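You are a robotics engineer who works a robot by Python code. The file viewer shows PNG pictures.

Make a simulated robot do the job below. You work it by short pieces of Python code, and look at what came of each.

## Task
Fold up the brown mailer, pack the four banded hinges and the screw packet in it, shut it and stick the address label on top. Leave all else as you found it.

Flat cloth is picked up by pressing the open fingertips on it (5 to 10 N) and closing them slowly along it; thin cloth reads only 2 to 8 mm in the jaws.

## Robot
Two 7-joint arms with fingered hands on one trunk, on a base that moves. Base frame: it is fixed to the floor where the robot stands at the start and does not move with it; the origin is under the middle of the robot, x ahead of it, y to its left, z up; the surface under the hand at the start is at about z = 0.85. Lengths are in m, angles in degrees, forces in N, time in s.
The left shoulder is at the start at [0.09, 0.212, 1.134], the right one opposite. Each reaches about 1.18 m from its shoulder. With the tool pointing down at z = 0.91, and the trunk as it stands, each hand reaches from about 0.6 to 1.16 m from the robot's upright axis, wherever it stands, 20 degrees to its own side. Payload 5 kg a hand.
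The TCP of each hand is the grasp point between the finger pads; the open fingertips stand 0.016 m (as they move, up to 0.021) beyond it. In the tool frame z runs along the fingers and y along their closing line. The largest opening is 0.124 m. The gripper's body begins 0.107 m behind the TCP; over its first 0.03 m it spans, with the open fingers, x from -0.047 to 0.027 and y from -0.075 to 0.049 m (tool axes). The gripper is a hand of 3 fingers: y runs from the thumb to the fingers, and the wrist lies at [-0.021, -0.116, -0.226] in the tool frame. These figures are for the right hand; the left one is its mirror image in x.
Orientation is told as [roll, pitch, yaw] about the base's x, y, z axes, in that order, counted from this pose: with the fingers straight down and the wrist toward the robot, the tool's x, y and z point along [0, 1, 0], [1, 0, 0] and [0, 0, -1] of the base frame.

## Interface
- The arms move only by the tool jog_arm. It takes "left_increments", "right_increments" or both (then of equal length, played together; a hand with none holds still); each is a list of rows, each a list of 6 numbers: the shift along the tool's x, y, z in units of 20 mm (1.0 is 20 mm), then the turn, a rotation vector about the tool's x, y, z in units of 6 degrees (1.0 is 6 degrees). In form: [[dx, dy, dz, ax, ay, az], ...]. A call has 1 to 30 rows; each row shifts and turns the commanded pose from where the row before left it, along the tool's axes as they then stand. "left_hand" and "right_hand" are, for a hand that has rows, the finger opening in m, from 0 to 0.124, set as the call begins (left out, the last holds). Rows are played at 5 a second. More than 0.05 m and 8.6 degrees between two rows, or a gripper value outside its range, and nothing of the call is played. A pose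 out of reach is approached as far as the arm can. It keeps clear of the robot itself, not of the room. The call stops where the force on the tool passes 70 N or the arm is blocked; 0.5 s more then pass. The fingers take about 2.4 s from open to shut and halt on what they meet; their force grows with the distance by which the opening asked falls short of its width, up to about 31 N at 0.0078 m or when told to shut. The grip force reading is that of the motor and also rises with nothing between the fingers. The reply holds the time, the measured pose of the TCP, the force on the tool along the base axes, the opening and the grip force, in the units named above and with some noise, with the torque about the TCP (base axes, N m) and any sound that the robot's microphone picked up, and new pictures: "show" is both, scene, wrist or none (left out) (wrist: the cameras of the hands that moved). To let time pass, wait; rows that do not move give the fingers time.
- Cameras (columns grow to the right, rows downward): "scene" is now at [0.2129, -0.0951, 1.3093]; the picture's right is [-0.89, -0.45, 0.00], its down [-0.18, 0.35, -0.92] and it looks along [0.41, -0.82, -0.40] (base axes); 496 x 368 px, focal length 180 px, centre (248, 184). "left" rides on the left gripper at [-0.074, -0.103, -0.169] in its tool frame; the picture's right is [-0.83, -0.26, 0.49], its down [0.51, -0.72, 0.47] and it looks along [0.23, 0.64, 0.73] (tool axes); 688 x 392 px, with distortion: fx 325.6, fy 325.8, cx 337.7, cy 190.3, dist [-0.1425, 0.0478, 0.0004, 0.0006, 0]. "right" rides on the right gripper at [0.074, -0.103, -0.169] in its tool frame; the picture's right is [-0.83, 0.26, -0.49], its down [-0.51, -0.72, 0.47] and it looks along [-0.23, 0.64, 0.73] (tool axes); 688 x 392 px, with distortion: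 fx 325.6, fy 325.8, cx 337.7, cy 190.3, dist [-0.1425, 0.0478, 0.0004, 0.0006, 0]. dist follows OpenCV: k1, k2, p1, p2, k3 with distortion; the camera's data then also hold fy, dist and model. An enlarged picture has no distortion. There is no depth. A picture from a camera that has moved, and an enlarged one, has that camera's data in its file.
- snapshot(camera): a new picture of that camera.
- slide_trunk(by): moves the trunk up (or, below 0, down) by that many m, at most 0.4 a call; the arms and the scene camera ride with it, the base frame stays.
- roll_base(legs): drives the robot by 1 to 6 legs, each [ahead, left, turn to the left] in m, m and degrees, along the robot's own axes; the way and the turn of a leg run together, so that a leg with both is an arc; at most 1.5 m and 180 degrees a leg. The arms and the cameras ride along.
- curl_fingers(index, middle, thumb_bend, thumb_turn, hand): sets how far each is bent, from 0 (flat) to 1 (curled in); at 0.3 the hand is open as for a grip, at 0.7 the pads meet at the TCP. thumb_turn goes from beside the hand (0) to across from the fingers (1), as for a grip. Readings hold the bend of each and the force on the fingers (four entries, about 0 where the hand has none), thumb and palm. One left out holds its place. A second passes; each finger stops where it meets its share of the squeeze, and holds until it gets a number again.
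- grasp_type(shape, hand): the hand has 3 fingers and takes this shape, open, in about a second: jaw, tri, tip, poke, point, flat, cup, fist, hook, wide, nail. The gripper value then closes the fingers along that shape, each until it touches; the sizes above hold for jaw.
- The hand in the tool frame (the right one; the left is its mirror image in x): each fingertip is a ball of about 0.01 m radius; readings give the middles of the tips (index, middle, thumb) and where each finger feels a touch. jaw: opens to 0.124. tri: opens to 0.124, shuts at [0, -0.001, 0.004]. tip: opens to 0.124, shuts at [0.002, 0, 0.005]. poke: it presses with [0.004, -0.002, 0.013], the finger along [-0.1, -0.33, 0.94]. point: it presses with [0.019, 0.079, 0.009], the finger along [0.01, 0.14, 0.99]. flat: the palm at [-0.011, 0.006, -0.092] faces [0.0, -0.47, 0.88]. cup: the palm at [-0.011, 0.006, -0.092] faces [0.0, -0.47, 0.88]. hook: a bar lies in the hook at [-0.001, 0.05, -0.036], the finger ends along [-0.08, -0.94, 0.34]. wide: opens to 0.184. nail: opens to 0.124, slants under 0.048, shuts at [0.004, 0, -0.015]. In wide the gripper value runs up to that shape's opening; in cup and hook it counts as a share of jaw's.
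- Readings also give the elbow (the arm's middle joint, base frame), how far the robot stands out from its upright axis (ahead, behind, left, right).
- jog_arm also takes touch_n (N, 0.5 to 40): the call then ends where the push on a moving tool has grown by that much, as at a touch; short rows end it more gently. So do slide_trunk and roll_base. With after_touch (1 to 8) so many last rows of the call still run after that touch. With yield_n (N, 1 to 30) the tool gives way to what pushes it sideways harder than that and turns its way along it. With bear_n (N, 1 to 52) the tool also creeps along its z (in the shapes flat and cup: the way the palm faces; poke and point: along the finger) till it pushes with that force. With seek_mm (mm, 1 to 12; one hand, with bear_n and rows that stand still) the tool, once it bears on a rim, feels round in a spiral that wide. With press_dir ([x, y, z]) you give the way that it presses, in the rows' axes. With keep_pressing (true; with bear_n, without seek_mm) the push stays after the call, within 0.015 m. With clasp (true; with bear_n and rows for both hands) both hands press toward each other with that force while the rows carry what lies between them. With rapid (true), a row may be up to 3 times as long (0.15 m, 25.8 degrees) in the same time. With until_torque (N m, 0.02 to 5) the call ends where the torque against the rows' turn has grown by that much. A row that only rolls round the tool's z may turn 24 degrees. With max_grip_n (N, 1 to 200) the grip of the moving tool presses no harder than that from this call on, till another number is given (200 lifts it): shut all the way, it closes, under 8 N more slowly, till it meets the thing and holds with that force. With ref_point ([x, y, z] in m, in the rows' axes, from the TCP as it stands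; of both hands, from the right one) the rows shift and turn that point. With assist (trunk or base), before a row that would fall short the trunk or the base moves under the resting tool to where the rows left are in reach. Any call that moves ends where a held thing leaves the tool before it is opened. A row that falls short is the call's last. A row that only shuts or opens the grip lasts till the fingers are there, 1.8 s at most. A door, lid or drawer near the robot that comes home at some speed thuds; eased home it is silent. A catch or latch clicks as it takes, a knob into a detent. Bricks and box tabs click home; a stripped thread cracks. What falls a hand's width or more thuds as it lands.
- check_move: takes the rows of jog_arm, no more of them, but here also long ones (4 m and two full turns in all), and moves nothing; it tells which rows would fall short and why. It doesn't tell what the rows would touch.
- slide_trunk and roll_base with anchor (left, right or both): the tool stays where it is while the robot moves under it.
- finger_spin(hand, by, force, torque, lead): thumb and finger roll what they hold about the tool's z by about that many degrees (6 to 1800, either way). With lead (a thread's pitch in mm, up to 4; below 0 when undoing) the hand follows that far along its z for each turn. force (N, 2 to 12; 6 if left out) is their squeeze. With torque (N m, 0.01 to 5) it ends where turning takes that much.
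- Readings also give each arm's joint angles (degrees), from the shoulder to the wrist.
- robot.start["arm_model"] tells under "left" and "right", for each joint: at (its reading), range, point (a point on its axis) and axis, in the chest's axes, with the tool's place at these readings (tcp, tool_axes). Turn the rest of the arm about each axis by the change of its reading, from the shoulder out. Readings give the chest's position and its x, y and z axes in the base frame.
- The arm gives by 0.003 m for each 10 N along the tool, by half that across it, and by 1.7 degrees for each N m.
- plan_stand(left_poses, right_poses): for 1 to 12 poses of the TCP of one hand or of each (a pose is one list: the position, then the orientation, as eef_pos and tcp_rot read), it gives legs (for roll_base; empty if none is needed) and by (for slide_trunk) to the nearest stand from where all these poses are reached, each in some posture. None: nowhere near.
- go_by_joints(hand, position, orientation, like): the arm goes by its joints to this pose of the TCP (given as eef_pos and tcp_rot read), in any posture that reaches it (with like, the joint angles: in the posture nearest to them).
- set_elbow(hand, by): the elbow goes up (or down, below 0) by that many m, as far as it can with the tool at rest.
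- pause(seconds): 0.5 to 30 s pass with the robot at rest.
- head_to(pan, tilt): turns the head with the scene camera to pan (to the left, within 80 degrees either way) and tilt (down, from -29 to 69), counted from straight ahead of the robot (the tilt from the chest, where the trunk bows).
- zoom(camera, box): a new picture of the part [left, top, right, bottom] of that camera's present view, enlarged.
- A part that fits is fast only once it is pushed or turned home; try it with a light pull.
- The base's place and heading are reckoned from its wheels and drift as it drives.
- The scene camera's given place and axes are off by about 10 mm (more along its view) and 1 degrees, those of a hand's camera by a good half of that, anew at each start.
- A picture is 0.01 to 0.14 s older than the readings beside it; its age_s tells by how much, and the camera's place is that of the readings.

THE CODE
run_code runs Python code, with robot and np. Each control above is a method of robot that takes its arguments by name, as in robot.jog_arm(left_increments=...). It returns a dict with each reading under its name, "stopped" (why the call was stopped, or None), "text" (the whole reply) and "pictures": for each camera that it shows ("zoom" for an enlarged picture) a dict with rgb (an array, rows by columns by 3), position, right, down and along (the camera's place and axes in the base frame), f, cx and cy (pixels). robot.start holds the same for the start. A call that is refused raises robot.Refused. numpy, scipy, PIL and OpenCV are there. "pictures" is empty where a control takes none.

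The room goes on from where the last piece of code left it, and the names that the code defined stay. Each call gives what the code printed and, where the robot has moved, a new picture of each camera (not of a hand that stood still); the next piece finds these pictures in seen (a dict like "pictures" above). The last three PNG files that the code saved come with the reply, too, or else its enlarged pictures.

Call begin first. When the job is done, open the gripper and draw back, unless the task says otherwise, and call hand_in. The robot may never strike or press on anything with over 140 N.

Request:
begin()

```text
The code runs in /workdir/runs/start0.
t: 0.0
left_eef_pos: [0.7561, -0.0068, 1.0762]
left_tcp_rot: [0.0, 0.0, 0.0]
left_force: [-0.2, 0.0, 0.8]
left_wrist_torque: [0.01, -0.01, -0.01]
left_grip_width: 0.1235
left_grip_force: 0.0
left_shape: jaw
left_bend: [0.3, 0.3, 0.3, 0.97]
left_finger forces: [0.0, 0.0, 0.1, 0.0, 0.0, 0.0]
left_fingertips: [[-0.0083, 0.0712, 0.0044], [0.0158, 0.0712, 0.0051], [-0.0002, -0.0728, 0.0017]]
left_joint angles: [106.4, 18.6, -46.3, 106.5, 41.5, -115.2, 55.7]
left_elbow: [0.538, 0.3421, 1.0191]
right_eef_pos: [0.4427, -0.535, 1.1347]
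right_tcp_rot: [0.0, 0.0, 0.1]
right_force: [0.3, 0.6, 0.3]
right_wrist_torque: [0.01, -0.01, 0.03]
right_grip_width: 0.1235
right_grip_force: 0.1
right_shape: jaw
right_bend: [0.3, 0.3, 0.3, 0.97]
right_finger forces: [0.0, 0.0, 0.0, 0.1, 0.0, 0.0]
right_fingertips: [[0.0085, 0.0707, 0.0041], [-0.0163, 0.0719, 0.0056], [-0.0002, -0.0722, 0.0023]]
right_joint angles: [6.3, 73.4, 75.0, 127.2, 90.1, -101.9, 21.5]
right_elbow: [0.0528, -0.6805, 1.0364]
trunk travel left (down, up): [-0.325, 0.238]
robot x, y, heading: [0.0024, -0.0056, -0.0]
stands out: [0.852, 0.289, 0.427, 0.758]
chest position: [0.0736, 0.0002, 1.1452]
chest axes: [[0.8311, 0.0, -0.5561], [0.0, 1.0, 0.0], [0.5561, 0.0, 0.8311]]
head pan, tilt: [-63.3, 23.3]
at 0 s; pictures: scene, right, left
```

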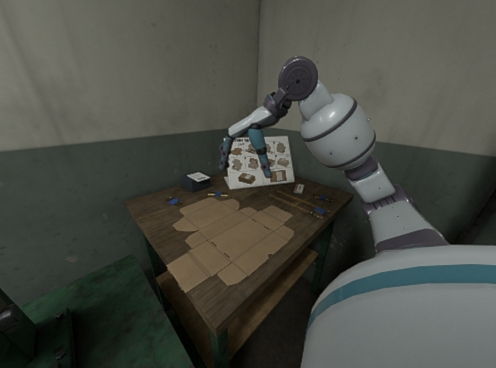

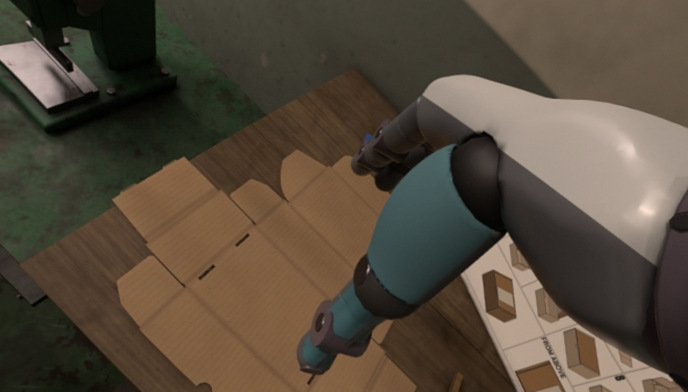

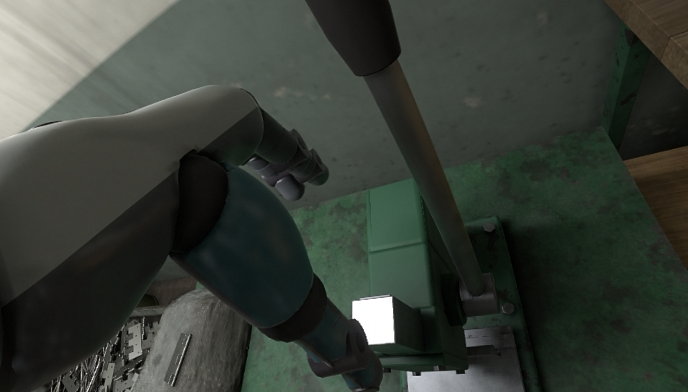

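```python
import numpy as np, json
from PIL import Image
print(robot.start.keys())
for k,v in robot.start['pictures'].items():
    print(k,{a:(b if a!='rgb' else b.shape) for a,b in v.items()})
print(robot.start['arm_model'])
r=robot.zoom(camera='scene',box=[160,165,340,300])
Image.fromarray(r['pictures']['zoom']['rgb']).save('a.png')
print(r['pictures']['zoom']['rgb'].shape)
r=robot.zoom(camera='scene',box=[215,125,305,195])
Image.fromarray(r['pictures']['zoom']['rgb']).save('b.png')
```

```text
dict_keys(['stopped', 'text', 't', 'left_eef_pos', 'left_tcp_rot', 'left_force', 'left_wrist_torque', 'left_grip_width', 'left_grip_force', 'left_shape', 'left_bend', 'left_finger forces', 'left_fingertips', 'left_joint angles', 'left_elbow', 'right_eef_pos', 'right_tcp_rot', 'right_force', 'right_wrist_torque', 'right_grip_width', 'right_grip_force', 'right_shape', 'right_bend', 'right_finger forces', 'right_fingertips', 'right_joint angles', 'right_elbow', 'trunk travel left (down, up)', 'robot x, y, heading', 'stands out', 'chest position', 'chest axes', 'head pan, tilt', 'pictures', 'arm_model'])
scene {'position': array([ 0.2129, -0.0951,  1.3093]), 'right': array([-0.8935, -0.4491,  0.    ]), 'down': array([-0.1777,  0.3536, -0.9183]), 'along': array([ 0.4124, -0.8205, -0.3958]), 'f': 179.8, 'cx': 248.0, 'cy': 184.0, 'age_s': 0.021, 'rgb': (368, 496, 3)}
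right {'position': array([ 0.3392, -0.4599,  1.3023]), 'right': array([ 0.2625, -0.8301,  0.4919]), 'down': array([-0.722 , -0.5072, -0.4706]), 'along': array([ 0.6401, -0.2317, -0.7324]), 'f': 325.6, 'cx': 337.7, 'cy': 190.3, 'fy': 325.8, 'dist': array([-0.1425,  0.0478,  0.0004,  0.0006,  0.    ]), 'model': 'radial', 'age_s': 0.037, 'rgb': (392, 688, 3)}
left {'position': array([ 0.6534, -0.0794,  1.2452]), 'right': array([-0.2632, -0.8297, -0.4924]), 'down': array([-0.7218,  0.5079, -0.4701]), 'along': array([ 0.6401,  0.2317, -0.7325]), 'f': 325.6, 'cx': 337.7, 'cy': 190.3, 'fy': 325.8, 'dist': array([-0.1425,  0.0478,  0.0004,  0.0006,  0.    ]), 'model': 'radial', 'age_s': 0.017, 'rgb': (392, 688, 3)}
{'left': {'at': [106.37, 18.61, -46.27, 106.49, 41.52, -115.17, 55.65], 'range': [[-66.0, 170.0], [-23.0, 147.0], [-147.0, 147.0], [2.0, 144.0], [-164.0, 164.0], [-115.0, 115.0], [-172.0, 172.0]], 'point': [[0.02, 0.1279, 0.0], [0.02, 0.2117, 0.0], [0.1505, 0.2575, 0.0383], [0.4559, 0.3398, 0.1539], [0.4546, 0.2382, 0.2585], [0.3847, 0.0138, 0.4454], [0.4367, 0.0138, 0.4273]], 'axis': [[0.0, -1.0, 0.0], [-0.2818, 0.0, 0.9595], [-0.9093, -0.3192, -0.2671], [0.4153, -0.655, -0.6312], [0.2327, 0.7473, -0.6224], [-0.272, -0.5644, -0.7794], [-0.9441, -0.0004, 0.3298]], 'slides': [False, False, False, False, False, False, False], 'tcp': [0.6063, -0.0074, 0.3222], 'tool_axes': [[-0.0005, 1.0, -0.0001], [0.8315, 0.0004, 0.5555], [0.5555, 0.0002, -0.8315]]}, 'right': {'at': [6.34, 73.43, 74.99, 127.15, 90.11, -101.91, 21.54], 'range': [[-66.0, 170.0], [-23.0, 147.0], [-147.0, 147.0], [2.0, 144.0], [-164.0, 164.0], [-115.0, 115.0], [-172.0, 172.0]], 'point': [[0.02, -0.128, 0.0], [0.02, -0.2117, 0.0], [0.0245, -0.3493, -0.0407], [0.0406, -0.6802, -0.1016], [0.0597, -0.6628, 0.0419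], [0.0911, -0.5549, 0.3204], [0.143, -0.5549, 0.3023]], 'axis': [[0.0, -1.0, 0.0], [-0.9939, 0.0, -0.1105], [0.0315, -0.9585, -0.2835], [-0.9874, -0.0739, 0.14], [0.1046, 0.3592, 0.9274], [0.1207, -0.9302, 0.3467], [0.9443, -0.0001, -0.329]], 'slides': [False, False, False, False, False, False, False], 'tcp': [0.3127, -0.5336, 0.1974], 'tool_axes': [[0.0001, 1.0, -0.0001], [0.8311, 0.0, 0.5562], [0.5562, -0.0001, -0.8311]]}}
(368, 496, 3)
at 0 s; pictures: a.png, b.png
```

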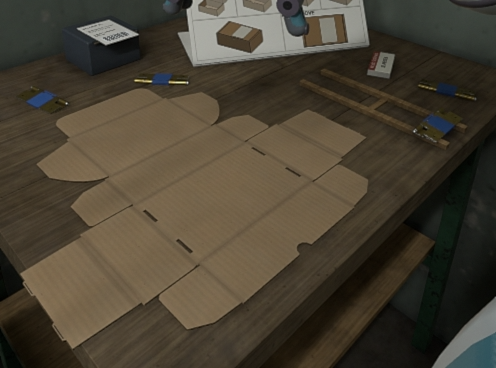

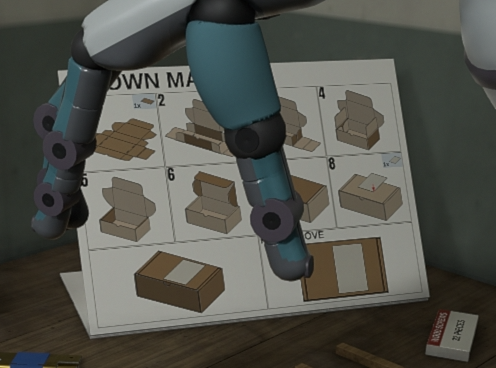

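```python
import cv2
from scipy.spatial.transform import Rotation as Rot
def save(p,name,scale=1):
    im=Image.fromarray(p['rgb'] if isinstance(p,dict) else p)
    if scale!=1: im=im.resize((int(im.width*scale),int(im.height*scale)),Image.LANCZOS)
    im.save(name)
def ray(p,u,v):
    x=(u-p['cx'])/p['f']; y=(v-p['cy'])/p.get('fy',p['f'])
    if 'dist' in p and p['dist'] is not None:
        K=np.array([[p['f'],0,p['cx']],[0,p['fy'],p['cy']],[0,0,1]])
        q=cv2.undistortPoints(np.array([[[u,v]]],float),K,np.array(p['dist']))[0,0]; x,y=q
    d=np.array(p['right'])*x+np.array(p['down'])*y+np.array(p['along'])
    return np.array(p['position']),d/np.linalg.norm(d)
def hit(p,u,v,z=0.85):
    o,d=ray(p,u,v); return o+d*(z-o[2])/d[2]
def proj(p,P):
    P=np.atleast_2d(np.array(P,float))-p['position']
    c=np.stack([P@p['right'],P@p['down'],P@p['along']],1)
    x=c[:,0]/c[:,2]; y=c[:,1]/c[:,2]
    if 'dist' in p and p['dist'] is not None:
        k1,k2,p1,p2,k3=p['dist']; r2=x*x+y*y; s=1+k1*r2+k2*r2*r2+k3*r2**3
        x,y=x*s+2*p1*x*y+p2*(r2+2*x*x), y*s+p1*(r2+2*y*y)+2*p2*x*y
    return np.stack([x*p['f']+p['cx'],y*p.get('fy',p['f'])+p['cy']],1)
s0=robot.start['pictures']['scene']
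for uv in [(126,199),(215,331),(353,196),(167,266),(186,291),(293,228)]:
    print(uv,hit(s0,*uv).round(3))
ims=[]
for pan in (-80,-20,35,80):
    r=robot.head_to(pan=pan,tilt=20)
    ims.append(r['pictures']['scene']['rgb'])
save(np.vstack([np.hstack(ims[:2]),np.hstack(ims[2:])]),'a.png',1.3)
```

```text
(126, 199) [ 1.189 -0.568  0.85 ]
(215, 331) [ 0.386 -0.275  0.85 ]
(353, 196) [ 0.091 -1.159  0.85 ]
(167, 266) [ 0.627 -0.353  0.85 ]
(186, 291) [ 0.513 -0.317  0.85 ]
(293, 228) [ 0.32  -0.722  0.85 ]
at 6 s; pictures: scene, a.png
```

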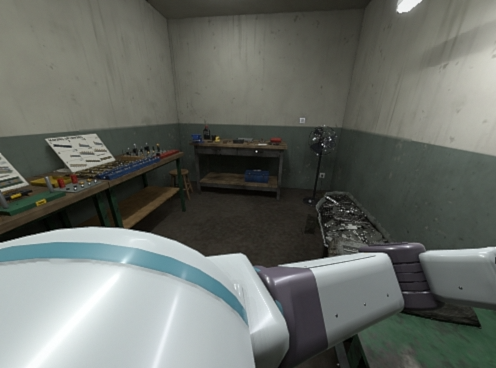

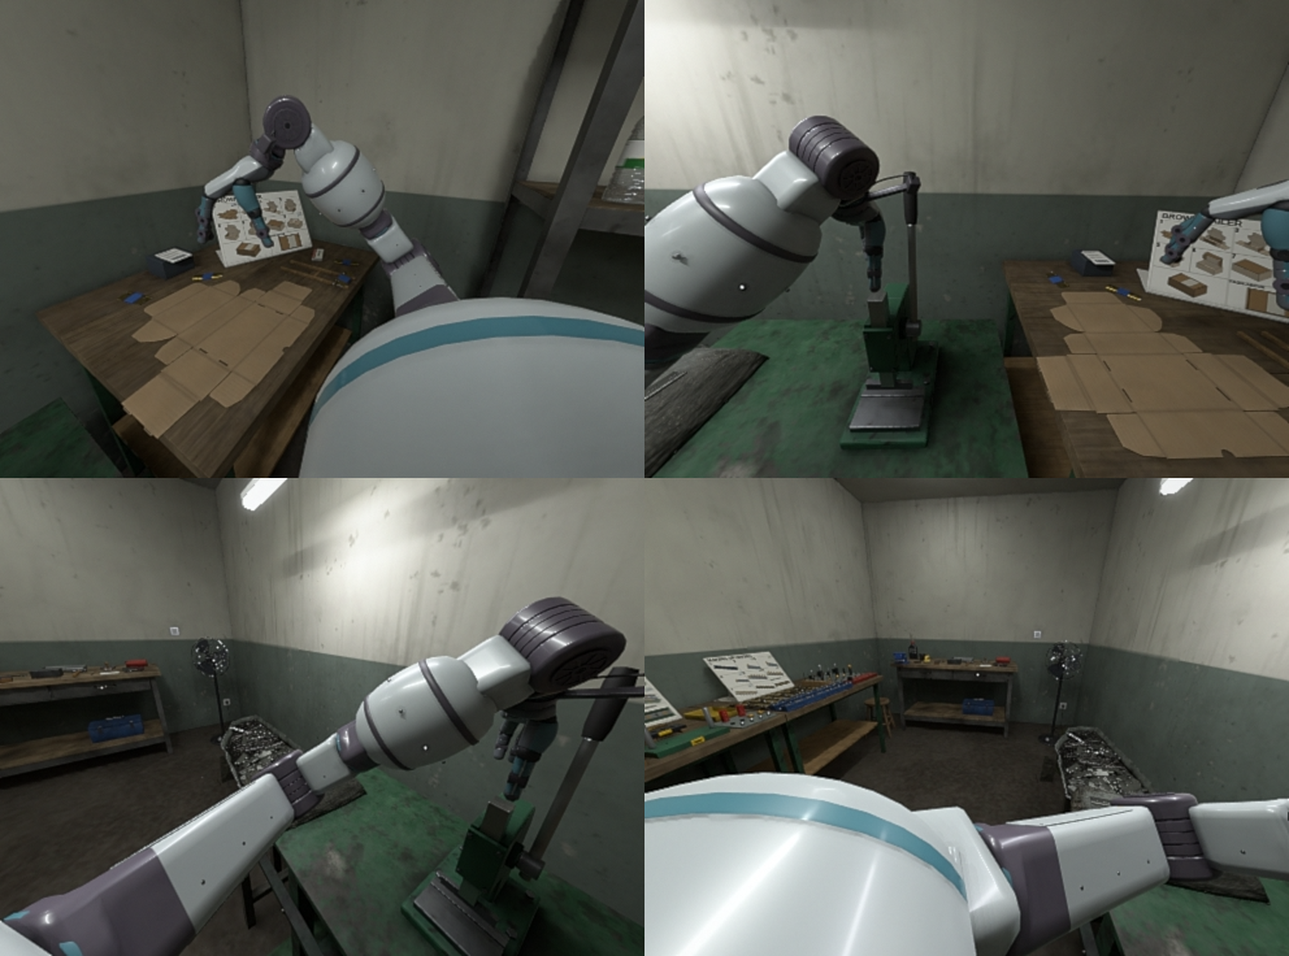

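```python
ims=[];P_={}
for pan,t in ((-80,50),(-40,60),(10,60),(80,55)):
    r=robot.head_to(pan=pan,tilt=t)
    ims.append(r['pictures']['scene']['rgb']);P_[pan]=r['pictures']['scene']
    print({a:b for a,b in r['pictures']['scene'].items() if a!='rgb'})
save(np.vstack([np.hstack(ims[:2]),np.hstack(ims[2:])]),'a.png',1.5)
```

```text
{'position': array([ 0.1802, -0.0854,  1.2635]), 'right': array([-0.9846, -0.1747,  0.    ]), 'down': array([-0.1338,  0.7543, -0.6428]), 'along': array([ 0.1123, -0.6329, -0.766 ]), 'f': 179.8, 'cx': 248.0, 'cy': 184.0, 'age_s': 0.014}
{'position': array([ 0.2218, -0.0478,  1.2494]), 'right': array([-0.644, -0.765,  0.   ]), 'down': array([-0.6627,  0.5579, -0.4995]), 'along': array([ 0.3822, -0.3217, -0.8663]), 'f': 179.8, 'cx': 248.0, 'cy': 184.0, 'age_s': 0.02}
{'position': array([0.2381, 0.0128, 1.2494]), 'right': array([ 0.1726, -0.985 ,  0.    ]), 'down': array([-0.8533, -0.1495, -0.4996]), 'along': array([ 0.4921,  0.0862, -0.8663]), 'f': 179.8, 'cx': 248.0, 'cy': 184.0, 'age_s': 0.037}
{'position': array([0.1791, 0.0795, 1.2562]), 'right': array([ 0.9848, -0.1739,  0.    ]), 'down': array([-0.1425, -0.8069, -0.5732]), 'along': array([ 0.0997,  0.5645, -0.8194]), 'f': 179.8, 'cx': 248.0, 'cy': 184.0, 'age_s': 0.017}
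at 14 s; pictures: scene, a.png
```

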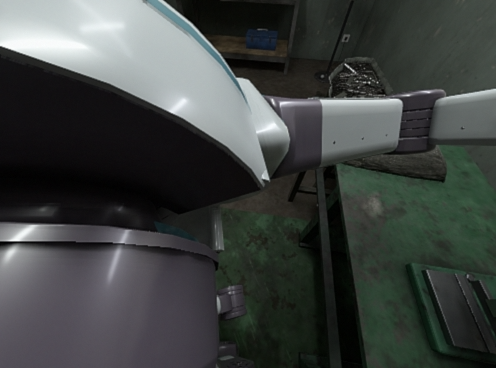

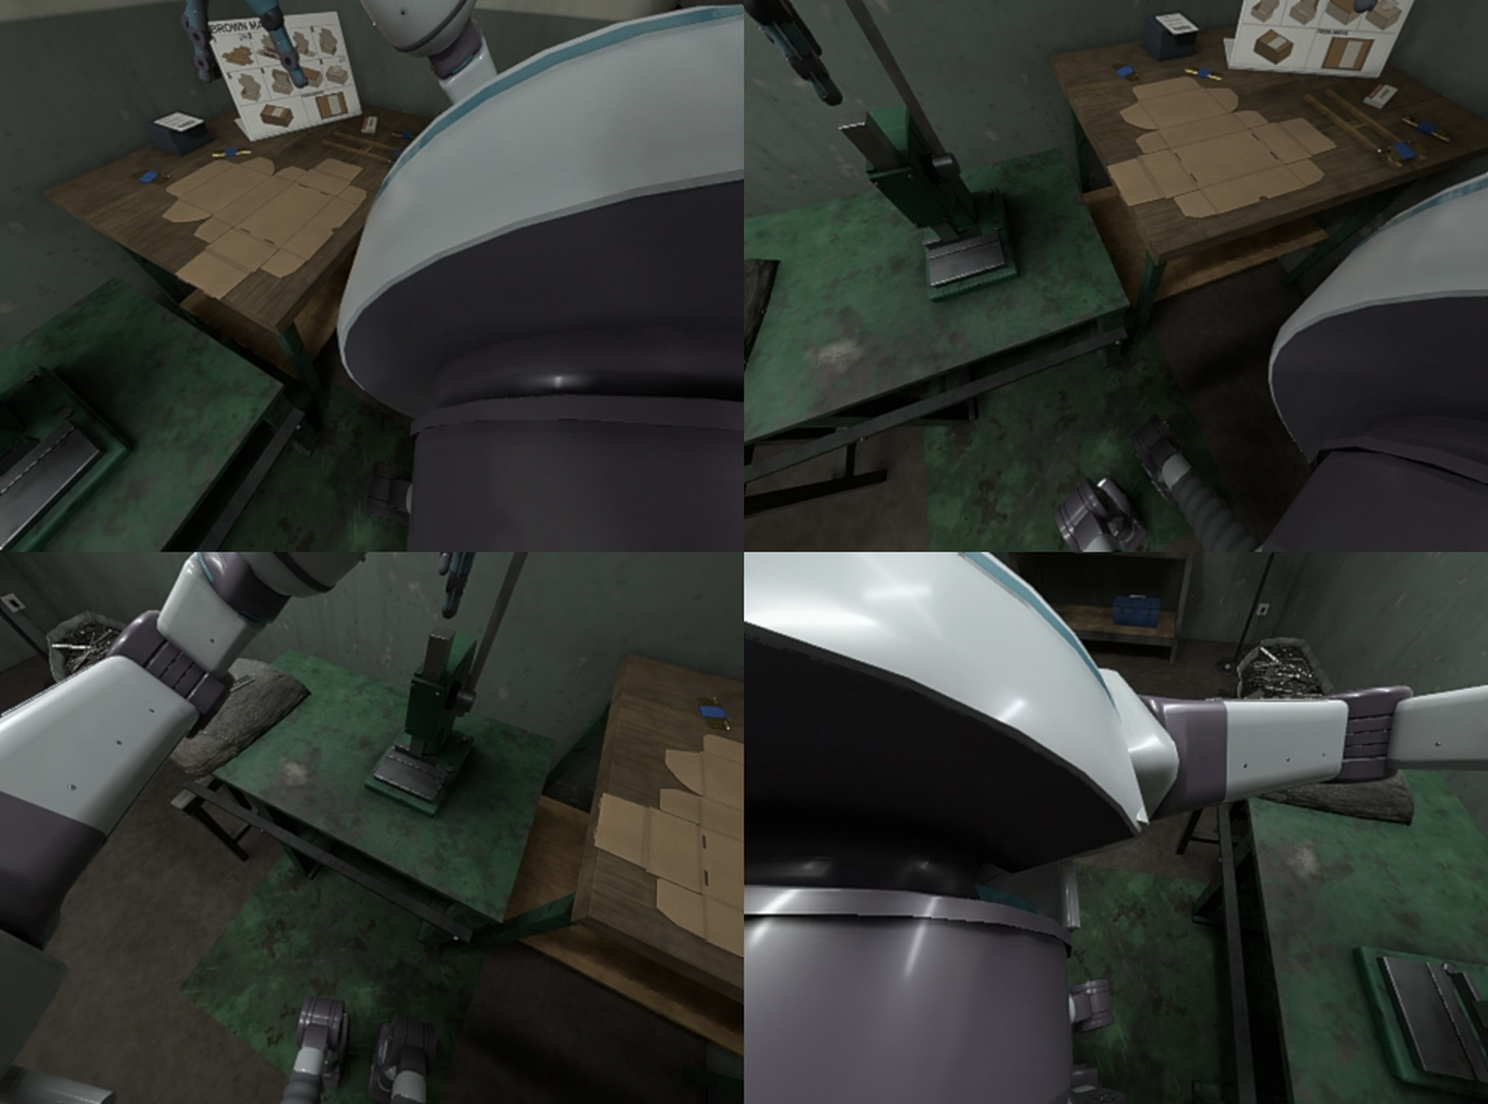

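```python
R0=np.array([[0,1,0],[1,0,0],[0,0,-1]],float).T
def rpy2R(r): return Rot.from_euler('xyz',r,degrees=True).as_matrix()@R0
def R2rpy(R): return Rot.from_matrix(R@R0.T).as_euler('xyz',degrees=True)
S={'r':robot.start}
def upd(r):
    if 'left_eef_pos' in r: S['r']=r
    return r
def pose(h,r=None):
    r=r or S['r']; return np.array(r[h+'_eef_pos']),rpy2R(r[h+'_tcp_rot'])
def rows_between(p0,Ra,p1,Rb,n):
    rv=Rot.from_matrix(Ra.T@Rb).as_rotvec(); rows=[]; R=Ra.copy()
    dp=(np.array(p1)-p0)/n; dR=Rot.from_rotvec(rv/n).as_matrix()
    for i in range(n):
        rows.append(list(R.T@dp/0.02)+list(np.degrees(rv/n)/6)); R=R@dR
    return rows
def nsteps(p0,Ra,p1,Rb,step=0.03,ang=6):
    a=np.degrees(np.linalg.norm(Rot.from_matrix(Ra.T@Rb).as_rotvec()))
    return max(1,int(np.ceil(np.linalg.norm(np.array(p1)-p0)/step-1e-6)),int(np.ceil(a/ang-1e-6)))
r=upd(robot.head_to(pan=-80,tilt=20)); shelfA=r['pictures']['scene']
p,R=pose('left')
n_=np.array([np.cos(np.radians(-20)),np.sin(np.radians(-20)),0])
tgt=p+np.array([-0.12,0.10,0.08])
rows=rows_between(p,R,tgt,R,8)
c=robot.check_move(left_increments=rows); print(c['text'])
```

```text
every row is in reach
left fingertips at the last pose, as now bent (base frame): [[0.708, 0.084, 1.152], [0.708, 0.109, 1.151], [0.565, 0.092, 1.154]]
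at 17 s; pictures: scene
```

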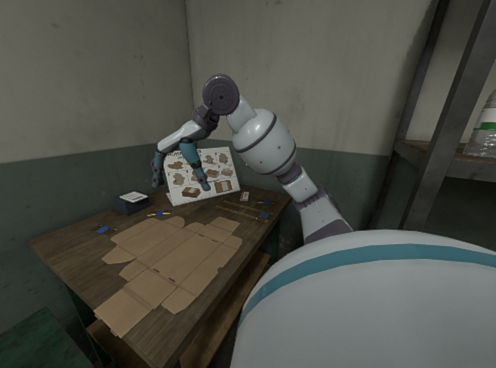

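```python
r=upd(robot.jog_arm(left_increments=rows,touch_n=8)); print(r['text'])
r=upd(robot.roll_base(legs=[[-0.15,0,0]])); print(r['text'])
shelfB=r['pictures']['scene']
save(np.hstack([shelfA['rgb'],shelfB['rgb']]),'a.png',1.6)
```

```text
t: 24.3
left_eef_pos: [0.6366, 0.0925, 1.1532]
left_tcp_rot: [0.0, 0.1, 0.0]
left_force: [-0.8, -0.5, 0.3]
left_wrist_torque: [0.03, 0.01, -0.01]
left_grip_width: 0.1235
left_grip_force: 0.1
left_shape: jaw
left_bend: [0.3, 0.3, 0.3, 0.97]
left_finger forces: [0.0, 0.0, 0.0, 0.0, 0.0, 0.0]
left_fingertips: [[-0.0083, 0.0712, 0.0044], [0.0158, 0.0712, 0.0051], [-0.0002, -0.0728, 0.0017]]
left_joint angles: [124.0, 40.0, -56.1, 122.8, 70.5, -110.9, 71.0]
left_elbow: [0.4743, 0.4959, 1.1598]
right_eef_pos: [0.443, -0.5351, 1.1342]
right_tcp_rot: [0.0, 0.0, 0.1]
right_force: [0.0, 0.8, 0.3]
right_wrist_torque: [-0.01, 0.0, 0.01]
right_grip_width: 0.1238
right_grip_force: 0.2
right_shape: jaw
right_bend: [0.3, 0.3, 0.3, 0.97]
right_finger forces: [0.0, 0.1, 0.0, 0.0, 0.1, 0.1]
right_fingertips: [[0.0085, 0.0707, 0.0041], [-0.0163, 0.0719, 0.0056], [-0.0002, -0.0722, 0.0023]]
right_joint angles: [6.0, 73.0, 74.6, 127.4, 89.7, -101.6, 21.4]
right_elbow: [0.0514, -0.6801, 1.04]
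left joints allow a turn about the tool's z of: [230.0, -110.0]
trunk travel left (down, up): [-0.325, 0.238]
robot x, y, heading: [0.0024, -0.0056, -0.0]
stands out: [0.733, 0.288, 0.588, 0.758]
chest position: [0.0728, -0.0004, 1.1495]
chest axes: [[0.8332, 0.0001, -0.553], [0.0, 1.0, 0.0001], [0.553, -0.0001, 0.8332]]
head pan, tilt: [-80.0, 20.0]
t: 26.3
left_eef_pos: [0.4891, 0.0922, 1.1529]
left_tcp_rot: [0.0, 0.1, 0.1]
left_force: [-1.0, -0.2, -0.3]
left_wrist_torque: [0.0, 0.04, 0.02]
left_grip_width: 0.1235
left_grip_force: 0.1
left_shape: jaw
left_bend: [0.3, 0.3, 0.3, 0.97]
left_finger forces: [0.0, 0.0, 0.0, 0.1, 0.0, 0.0]
left_fingertips: [[-0.0083, 0.0712, 0.0044], [0.0158, 0.0712, 0.0051], [-0.0002, -0.0728, 0.0017]]
left_joint angles: [124.0, 40.0, -56.1, 122.8, 70.5, -111.0, 71.0]
left_elbow: [0.3246, 0.4987, 1.1647]
right_eef_pos: [0.2966, -0.5337, 1.135]
right_tcp_rot: [0.0, 0.0, 0.1]
right_force: [-0.8, 0.1, -0.1]
right_wrist_torque: [0.02, 0.01, 0.03]
right_grip_width: 0.1238
right_grip_force: 0.0
right_shape: jaw
right_bend: [0.3, 0.3, 0.3, 0.97]
right_finger forces: [0.1, 0.1, 0.1, 0.0, 0.1, 0.0]
right_fingertips: [[0.0085, 0.0707, 0.0041], [-0.0163, 0.0719, 0.0056], [-0.0002, -0.0722, 0.0023]]
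right_joint angles: [6.0, 73.0, 74.6, 127.4, 89.7, -101.6, 21.4]
right_elbow: [-0.097, -0.6813, 1.039]
trunk travel left (down, up): [-0.33, 0.234]
robot x, y, heading: [-0.1496, -0.0043, -0.1]
stands out: [0.733, 0.288, 0.588, 0.758]
chest position: [-0.0745, 0.0003, 1.1498]
chest axes: [[0.8329, 0.0006, -0.5534], [-0.0007, 1.0, 0.0], [0.5534, 0.0003, 0.8329]]
head pan, tilt: [-80.0, 20.0]
at 26 s; pictures: scene, right, left, a.png
```

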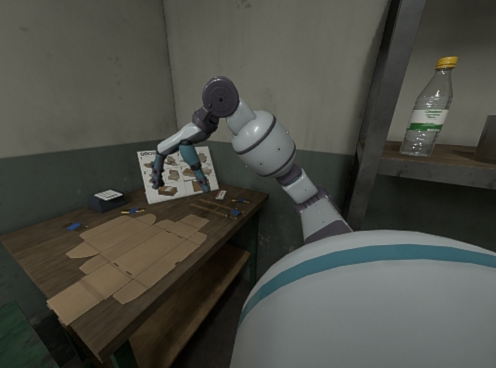

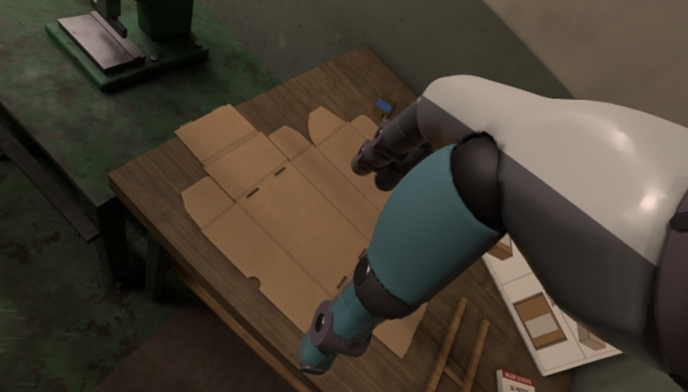

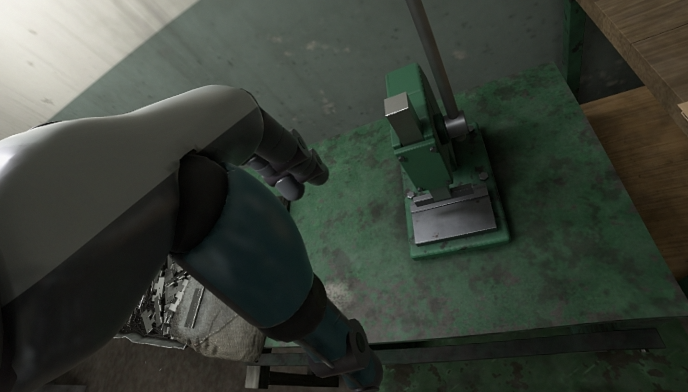

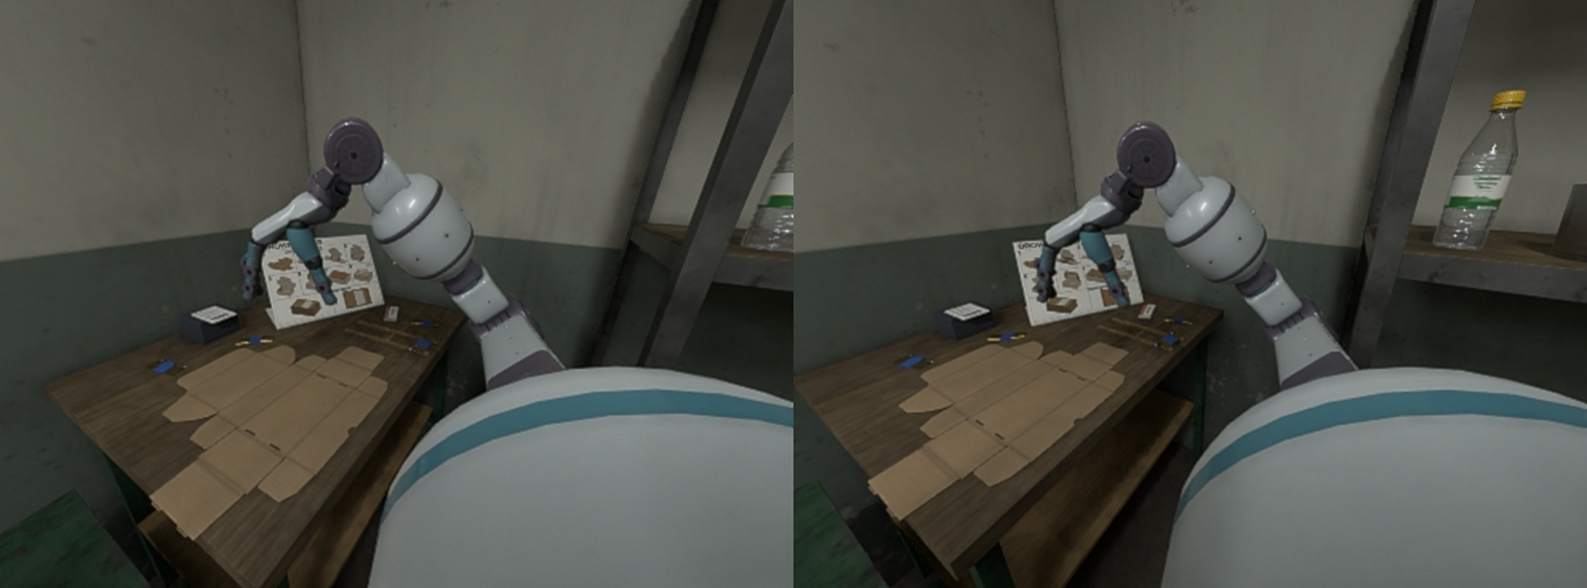

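```python
def tri(obs):
    A=np.zeros((3,3));b=np.zeros(3);rs=[]
    for p,u,v in obs:
        o,d=ray(p,u,v); M=np.eye(3)-np.outer(d,d); A+=M; b+=M@o; rs.append((o,M))
    X=np.linalg.solve(A,b)
    return X,[round(float(np.linalg.norm(M@(X-o))),4) for o,M in rs]
l_=np.array([-n_[1],n_[0],0])
def show(name,X): print(name,np.round(X,3),'n,l',round(X@n_,3),round(X@l_,3))
X,e=tri([(shelfA,722/1.6,255/1.6),(shelfB,(1402-794)/1.6,251/1.6)]);show('post',X);print(e)
X,e=tri([(shelfA,742/1.6,245/1.6),(shelfB,(1434-794)/1.6,243/1.6)]);show('bottle',X);print(e)
X,e=tri([(shelfA,633/1.6,226/1.6),(shelfB,(1369-794)/1.6,226/1.6)]);show('backpost',X);print(e)
X,e=tri([(shelfA,286/1.6,580/1.6),(shelfB,(948-794)/1.6,546/1.6)]);show('tcorner',X);print(e)
show('rc',hit(shelfB,(1222-794)/1.6,310/1.6))
show('flc',hit(shelfA,45/1.6,385/1.6))
show('nlc',hit(seen['right'],108,173))
show('flc',hit(seen['right'],366,47))
show('robot',np.array([-0.15,0,0]))
```

```text
post [-0.205 -0.589  1.23 ] n,l 0.008 -0.623
[0.0026, 0.0026]
bottle [-0.29  -0.666  1.233] n,l -0.045 -0.726
[0.0018, 0.0018]
backpost [-0.32  -1.023  1.222] n,l 0.049 -1.071
[0.0009, 0.0009]
tcorner [ 0.312 -0.246  0.978] n,l 0.377 -0.125
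[0.0015, 0.0015]
rc [ 0.1   -1.215  0.85 ] n,l 0.51 -1.108
flc [ 1.169 -0.549  0.85 ] n,l 1.287 -0.116
nlc [ 0.395 -0.281  0.85 ] n,l 0.467 -0.129
flc [ 1.134 -0.532  0.85 ] n,l 1.247 -0.112
robot [-0.15  0.    0.  ] n,l -0.141 -0.051
at 26 s; pictures: none, as the robot has not moved
```

```python
def brief(r,hands=('left','right')):
    s='t=%.1f stopped=%s'%(r['t'],r['stopped'])
    for h in hands:
        s+='\n %s p=%s rpy=%s F=%s w=%.4f gf=%.1f el=%s j=%s'%(h,r[h+'_eef_pos'],r[h+'_tcp_rot'],r[h+'_force'],r[h+'_grip_width'],r[h+'_grip_force'],r[h+'_elbow'],r[h+'_joint angles'])
    print(s)
p,R=pose('right')
tgt=np.array([0.52,-0.40,1.16]); Rt=rpy2R([0,0,0])
rows=rows_between(p,R,tgt,Rt,12)
c=robot.check_move(right_increments=rows); print(c['text'])
r=upd(robot.jog_arm(right_increments=rows[:5])); brief(r); print(r['stands out'])
r=upd(robot.jog_arm(right_increments=rows[5:])); brief(r); print(r['stands out'])
```

```text
every row is in reach
right fingertips at the last pose, as now bent (base frame): [[0.59, -0.391, 1.156], [0.591, -0.416, 1.155], [0.447, -0.4, 1.158]]
t=27.9 stopped=None
 left p=[0.4881, 0.0925, 1.1538] rpy=[0.0, 0.0, 0.1] F=[-0.2, 0.3, -0.4] w=0.1235 gf=0.0 el=[0.3246, 0.4987, 1.1647] j=[124.0, 40.0, -56.1, 122.8, 70.5, -111.0, 70.9]
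 right p=[0.3904, -0.4782, 1.1449] rpy=[0.0, 0.1, 0.1] F=[-0.4, 0.4, 1.4] w=0.1239 gf=0.0 el=[-0.0425, -0.6925, 1.1296] j=[3.9, 86.2, 65.6, 123.8, 88.1, -90.0, 30.3]
[0.732, 0.289, 0.588, 0.771]
t=29.8 stopped=None
 left p=[0.4881, 0.0926, 1.1538] rpy=[0.0, 0.0, 0.1] F=[0.1, 0.6, -0.4] w=0.1235 gf=0.2 el=[0.3246, 0.4987, 1.1647] j=[123.9, 40.0, -56.2, 122.9, 70.4, -110.9, 71.0]
 right p=[0.5198, -0.4008, 1.1608] rpy=[-0.1, 0.1, 0.1] F=[-0.5, 0.1, 0.9] w=0.1239 gf=0.0 el=[0.0571, -0.6607, 1.2585] j=[-4.4, 106.2, 62.1, 113.5, 88.5, -76.2, 38.8]
[0.763, 0.289, 0.588, 0.749]
at 30 s; pictures: scene, right
```

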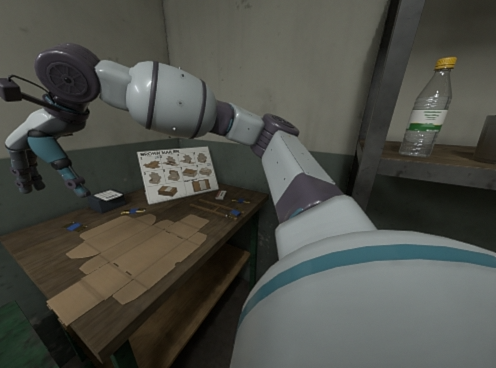

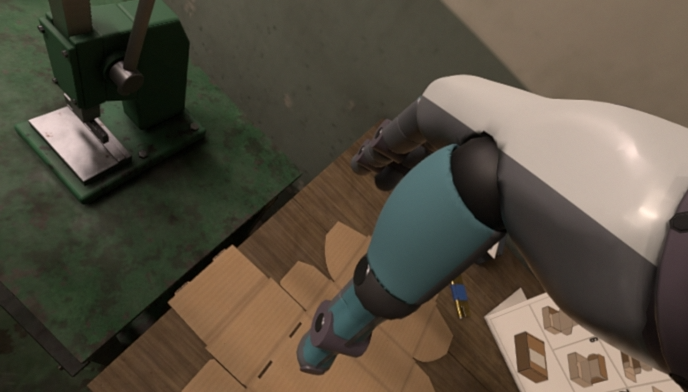

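```python
r=upd(robot.head_to(pan=-52,tilt=22))
p=r['pictures']['scene']
X=hit(seen['scene'],178,200,0.86); show('sheet',X)
uv=proj(p,X+[0,0,0.12])[0]; print(uv)
def zoom(cam,box,name=None,scale=1):
    z=robot.zoom(camera=cam,box=[float(b) for b in box])['pictures']['zoom']
    if name: save(z,name,scale)
    return z
u,v=uv
zoom('scene',[u-42,v-33,u+42,v+30],'a.png',2)
```

```text
sheet [ 0.623 -1.004  0.86 ] n,l 0.929 -0.731
[270.79590875 170.10346465]
at 31 s; pictures: scene, a.png
```

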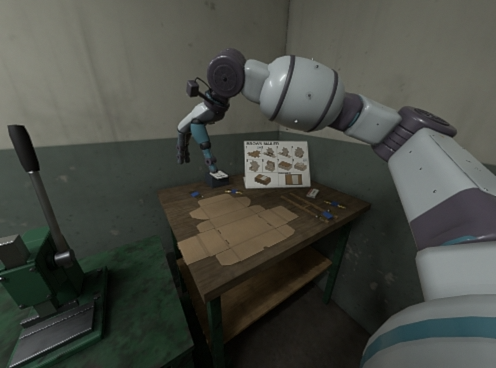

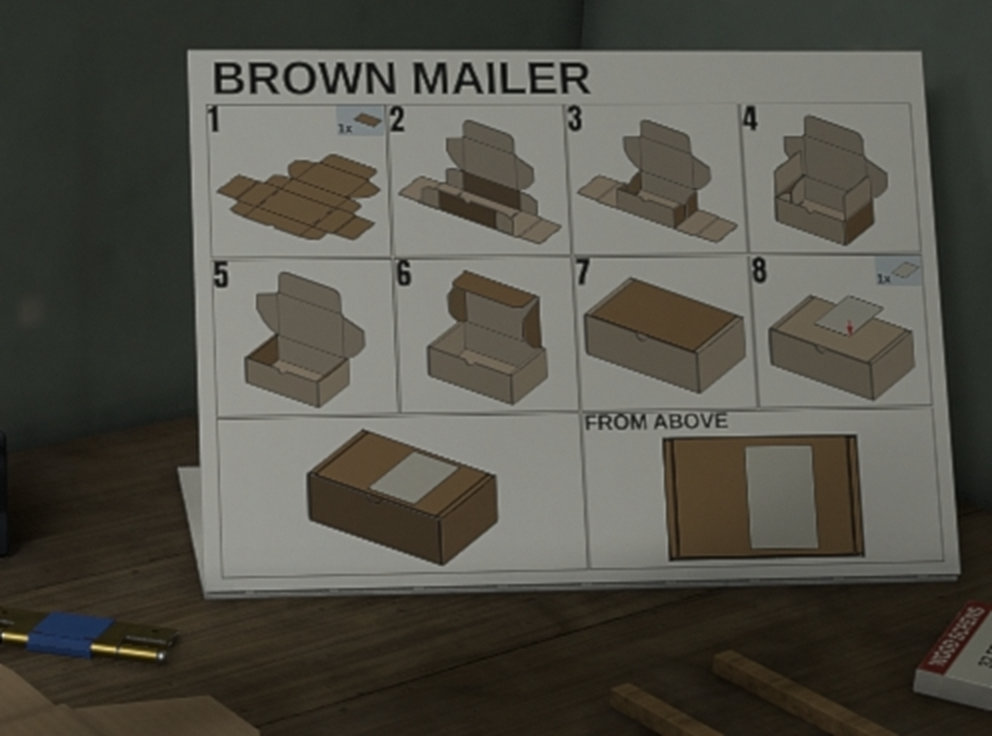

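```python
pa=seen['scene']
r=upd(robot.head_to(pan=-15,tilt=20)); pb=r['pictures']['scene']
X,e=tri([(pa,60,258),(robot.start['pictures']['left'],480,295)]); show('hub',X); print(e)
X,e=tri([(pa,30,171),(robot.start['pictures']['left'],378,68)]); show('handle bottom',X); print(e)
save(pb,'a.png',2)
```

```text
hub [ 0.73  -0.069  0.939] n,l 0.71 0.185
[0.0034, 0.0034]
handle bottom [ 0.739 -0.086  1.185] n,l 0.724 0.172
[0.0001, 0.0001]
at 33 s; pictures: scene, a.png
```

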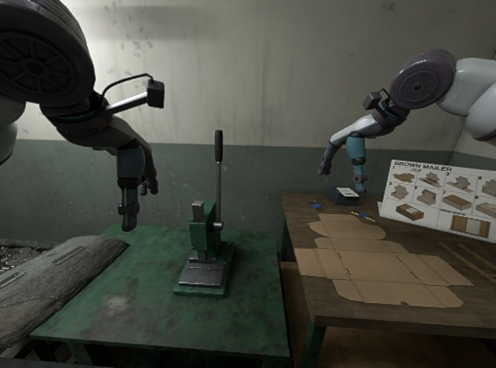

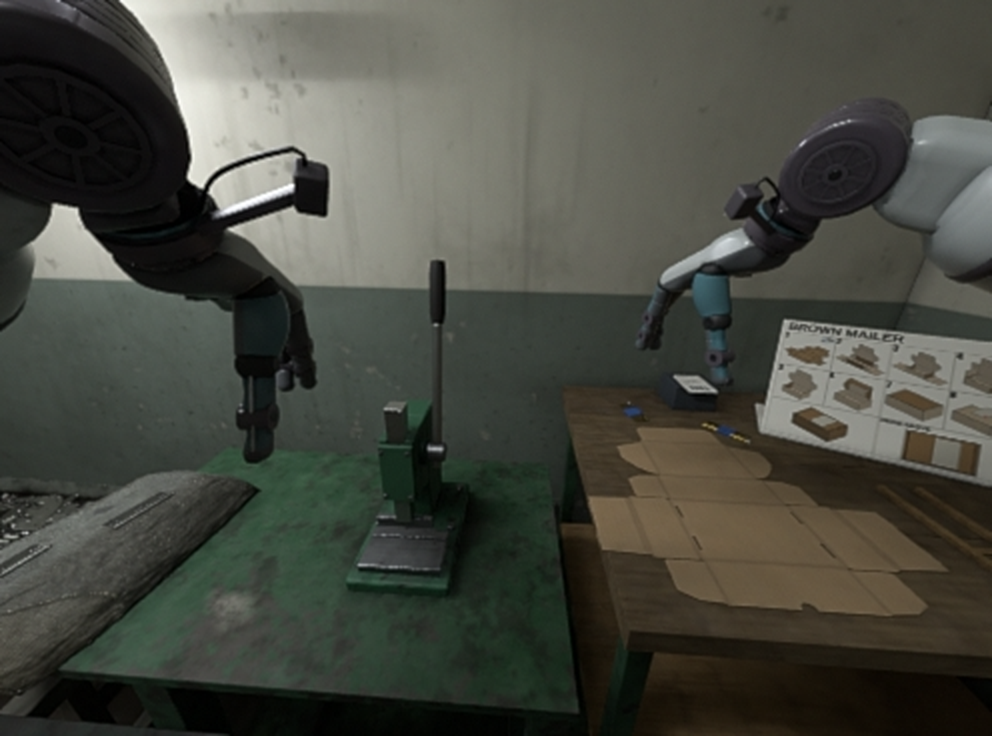

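```python
AM=robot.start['arm_model']
def fk_chest(h,q):
    m=AM[h]; R=np.eye(3); t=np.zeros(3); pts=[]; axs=[]
    for i in range(7):
        a=np.array(m['axis'][i]); a=a/np.linalg.norm(a); c=np.array(m['point'][i])
        pts.append(R@c+t); axs.append(R@a)
        Ri=Rot.from_rotvec(a*np.radians(q[i]-m['at'][i])).as_matrix()
        t=t+R@(c-Ri@c); R=R@Ri
    return R@np.array(m['tcp'])+t, R@np.array(m['tool_axes']).T, np.array(pts), np.array(axs)
def chest(r=None):
    r=r or S['r']; return np.array(r['chest position']),np.array(r['chest axes']).T
def fk(h,q,ch=None):
    c,C=ch or chest(); p,R,pts,axs=fk_chest(h,q)
    return c+C@p,C@R,c+pts@C.T,axs@C.T
for h in ('left','right'):
    p,R,pts,_=fk(h,S['r'][h+'_joint angles']); print(p.round(4),S['r'][h+'_eef_pos'],R2rpy(R).round(1),pts[3].round(3),S['r'][h+'_elbow'])
r=upd(robot.slide_trunk(by=0.12)); brief(r); print(r['chest position'],r['chest axes'],r['trunk travel left (down, up)'],r['stands out'])
r=upd(robot.slide_trunk(by=0.10)); brief(r); print(r['chest position'],r['chest axes'],r['trunk travel left (down, up)'],r['stands out'])
```

```text
[0.4887 0.0928 1.1533] [0.4883, 0.0927, 1.1537] [0.  0.1 0.1] [0.326 0.497 1.162] [0.3246, 0.4987, 1.1647]
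[ 0.5198 -0.3997  1.1607] [0.5198, -0.4008, 1.1608] [-0. -0.  0.] [ 0.055 -0.662  1.257] [0.0519, -0.6597, 1.2579]
t=34.5 stopped=None
 left p=[0.489, 0.0926, 1.2728] rpy=[0.1, 0.3, 0.1] F=[0.4, 0.4, -0.3] w=0.1235 gf=0.1 el=[0.3222, 0.4729, 1.2442] j=[110.7, 36.2, -49.8, 119.9, 65.3, -115.2, 66.2]
 right p=[0.5191, -0.401, 1.2789] rpy=[0.0, -0.1, 0.1] F=[0.2, -1.0, 0.1] w=0.1239 gf=0.1 el=[0.016, -0.6315, 1.4638] j=[8.6, 115.8, 32.7, 111.0, 96.0, -62.3, 37.7]
[-0.0963, 0.0003, 1.2647] [[0.9005, 0.0007, -0.4348], [-0.0007, 1.0, 0.0002], [0.4348, 0.0001, 0.9005]] [-0.45, 0.114] [0.763, 0.26, 0.564, 0.729]
t=36.3 stopped=None
 left p=[0.4911, 0.0926, 1.3698] rpy=[-0.2, 0.3, 0.1] F=[0.6, 0.0, 0.8] w=0.1235 gf=0.0 el=[0.2809, 0.4494, 1.32] j=[90.1, 32.5, -46.3, 113.6, 57.5, -114.8, 58.6]
 right p=[0.5218, -0.3992, 1.3749] rpy=[-0.2, 0.2, 0.0] F=[-0.3, -0.1, 1.1] w=0.1239 gf=0.0 el=[-0.0032, -0.5954, 1.6243] j=[-10.0, 124.9, 26.8, 104.3, 102.1, -52.8, 34.5]
[-0.1498, 0.0004, 1.37] [[0.984, 0.0007, -0.1781], [-0.0008, 1.0, -0.0002], [0.1781, 0.0004, 0.984]] [-0.55, 0.014] [0.765, 0.26, 0.539, 0.69]
at 36 s; pictures: scene, right, left
```

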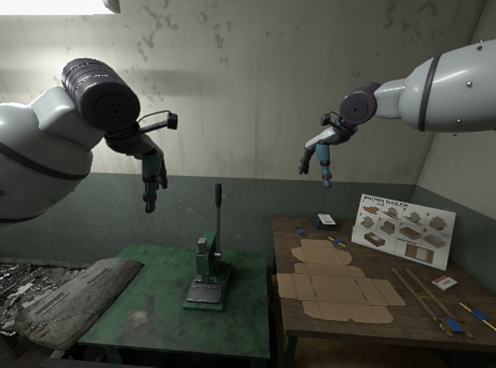

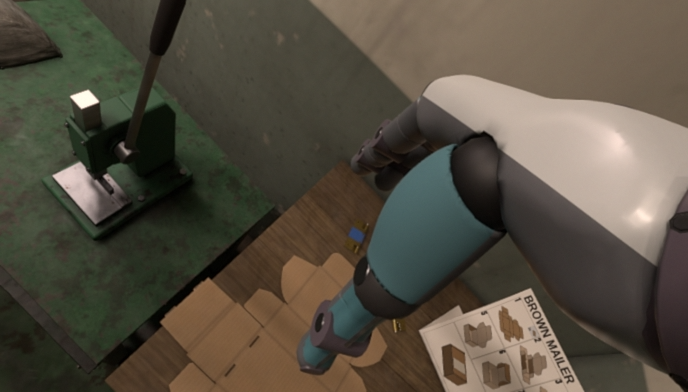

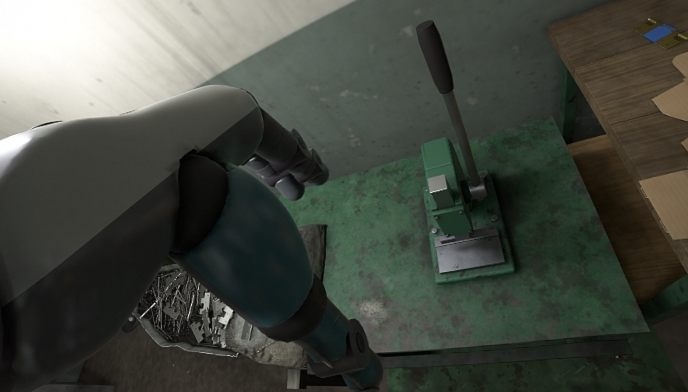

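```python
X,e=tri([(seen['scene'],219,184),(pb,218.5,130),(seen['left'],425,22)]); show('lever top',X); print(e)
if X[2]<1.32:
    p,R=pose('left'); r=upd(robot.jog_arm(left_increments=rows_between(p,R,p+[0.04,0,0.04],R,3))); brief(r,['left'])
    r=upd(robot.roll_base(legs=[[0.16,-0.02,0],[0,0,-20]])); brief(r); print(r['robot x, y, heading'],r['stands out'])
```

```text
lever top [ 0.791 -0.098  1.282] n,l 0.777 0.179
[0.0023, 0.0007, 0.0024]
t=38.1 stopped=None
 left p=[0.5277, 0.0935, 1.4144] rpy=[-0.1, -0.1, 0.1] F=[0.4, -0.2, -0.4] w=0.1235 gf=0.0 el=[0.2771, 0.4583, 1.3914] j=[100.8, 34.4, -55.8, 105.2, 63.6, -107.3, 57.7]
t=41.3 stopped=None
 left p=[0.688, -0.1599, 1.4146] rpy=[-0.1, -0.1, -19.8] F=[-0.2, -0.2, 0.7] w=0.1235 gf=0.0 el=[0.5785, 0.2662, 1.393] j=[100.8, 34.4, -55.8, 105.2, 63.6, -107.3, 57.8]
 right p=[0.5127, -0.6226, 1.3794] rpy=[-0.2, -0.1, -19.6] F=[-0.3, -0.4, 0.3] w=0.1239 gf=0.0 el=[-0.0467, -0.626, 1.6251] j=[-9.9, 124.9, 26.8, 104.3, 102.0, -52.7, 34.6]
[0.0217, -0.0206, -19.8] [0.772, 0.26, 0.549, 0.691]
at 41 s; pictures: scene, right, left
```

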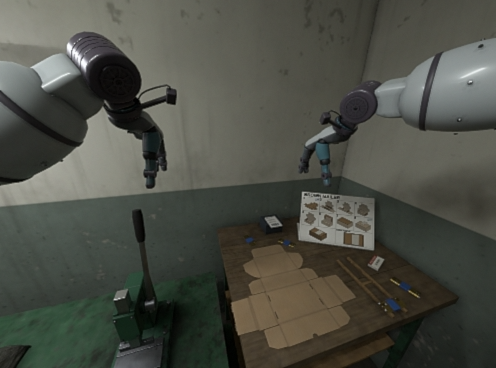

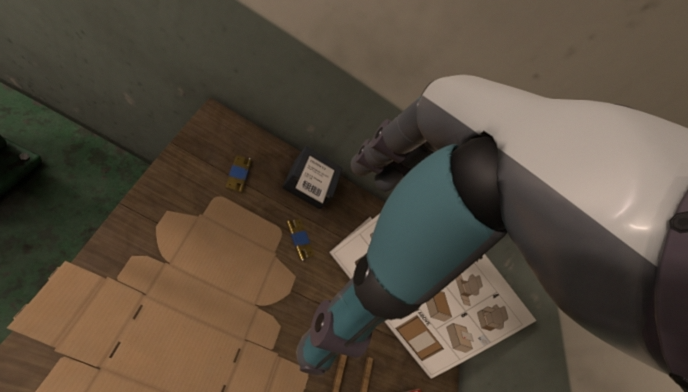

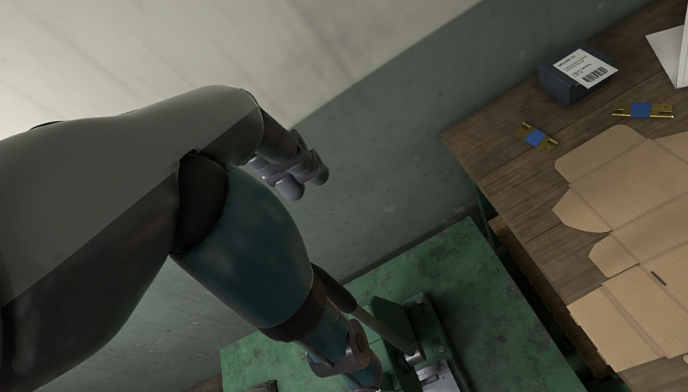

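```python
from PIL import ImageDraw
TH=-20.0
RT=Rot.from_euler('z',TH,degrees=True).as_matrix()
def toB(X): return np.asarray(X,float)@RT.T
def toT(X): return np.asarray(X,float)@RT
def camT(p):
    q=dict(p)
    for k in ('position','right','down','along'): q[k]=toT(p[k])
    return q
def topview(pT,n0,n1,l0,l1,z=0.85,res=0.001,grid=0.05,gain=1.5):
    # image: up = +n, left = +l
    H=int(round((n1-n0)/res)); W=int(round((l1-l0)/res))
    nn,ll=np.meshgrid(n1-(np.arange(H)+.5)*res,l1-(np.arange(W)+.5)*res,indexing='ij')
    P=np.stack([nn.ravel(),ll.ravel(),np.full(nn.size,z)],1)
    uv=proj(pT,P).astype(np.float32)
    bad=((P-pT['position'])@pT['along'])/np.linalg.norm(P-pT['position'],axis=1)<0.45
    uv[bad]=-100
    im=cv2.remap(pT['rgb'],uv[:,0].reshape(H,W)-0.5,uv[:,1].reshape(H,W)-0.5,cv2.INTER_CUBIC)
    im=np.clip(im.astype(float)*gain,0,255).astype(np.uint8)
    I=Image.fromarray(im); d=ImageDraw.Draw(I)
    if grid:
        for a in np.arange(np.ceil(n0/grid-1e-6),n1/grid+1e-6)*grid:
            y=(n1-a)/res; d.line([(0,y),(8,y)],fill=(0,255,255)); d.text((10,y-5),'%.3f'%a if grid<0.01 else '%.2f'%a,fill=(0,255,255))
            for b in np.arange(np.ceil(l0/grid-1e-6),l1/grid+1e-6)*grid:
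                x=(l1-b)/res; d.line([(x-2,y),(x+2,y)],fill=(0,255,255)); d.line([(x,y-2),(x,y+2)],fill=(0,255,255))
        for b in np.arange(np.ceil(l0/grid-1e-6),l1/grid+1e-6)*grid:
            x=(l1-b)/res; d.text((x-14,2),'%.2f'%b,fill=(0,255,255))
    return np.array(I)
r=upd(robot.head_to(pan=-33,tilt=40))
z=zoom('scene',[100,70,420,307])
save(topview(camT(z),0.4,1.3,-1.15,-0.05,res=0.001),'a.png')
```

```text
at 43 s; pictures: scene, a.png
```

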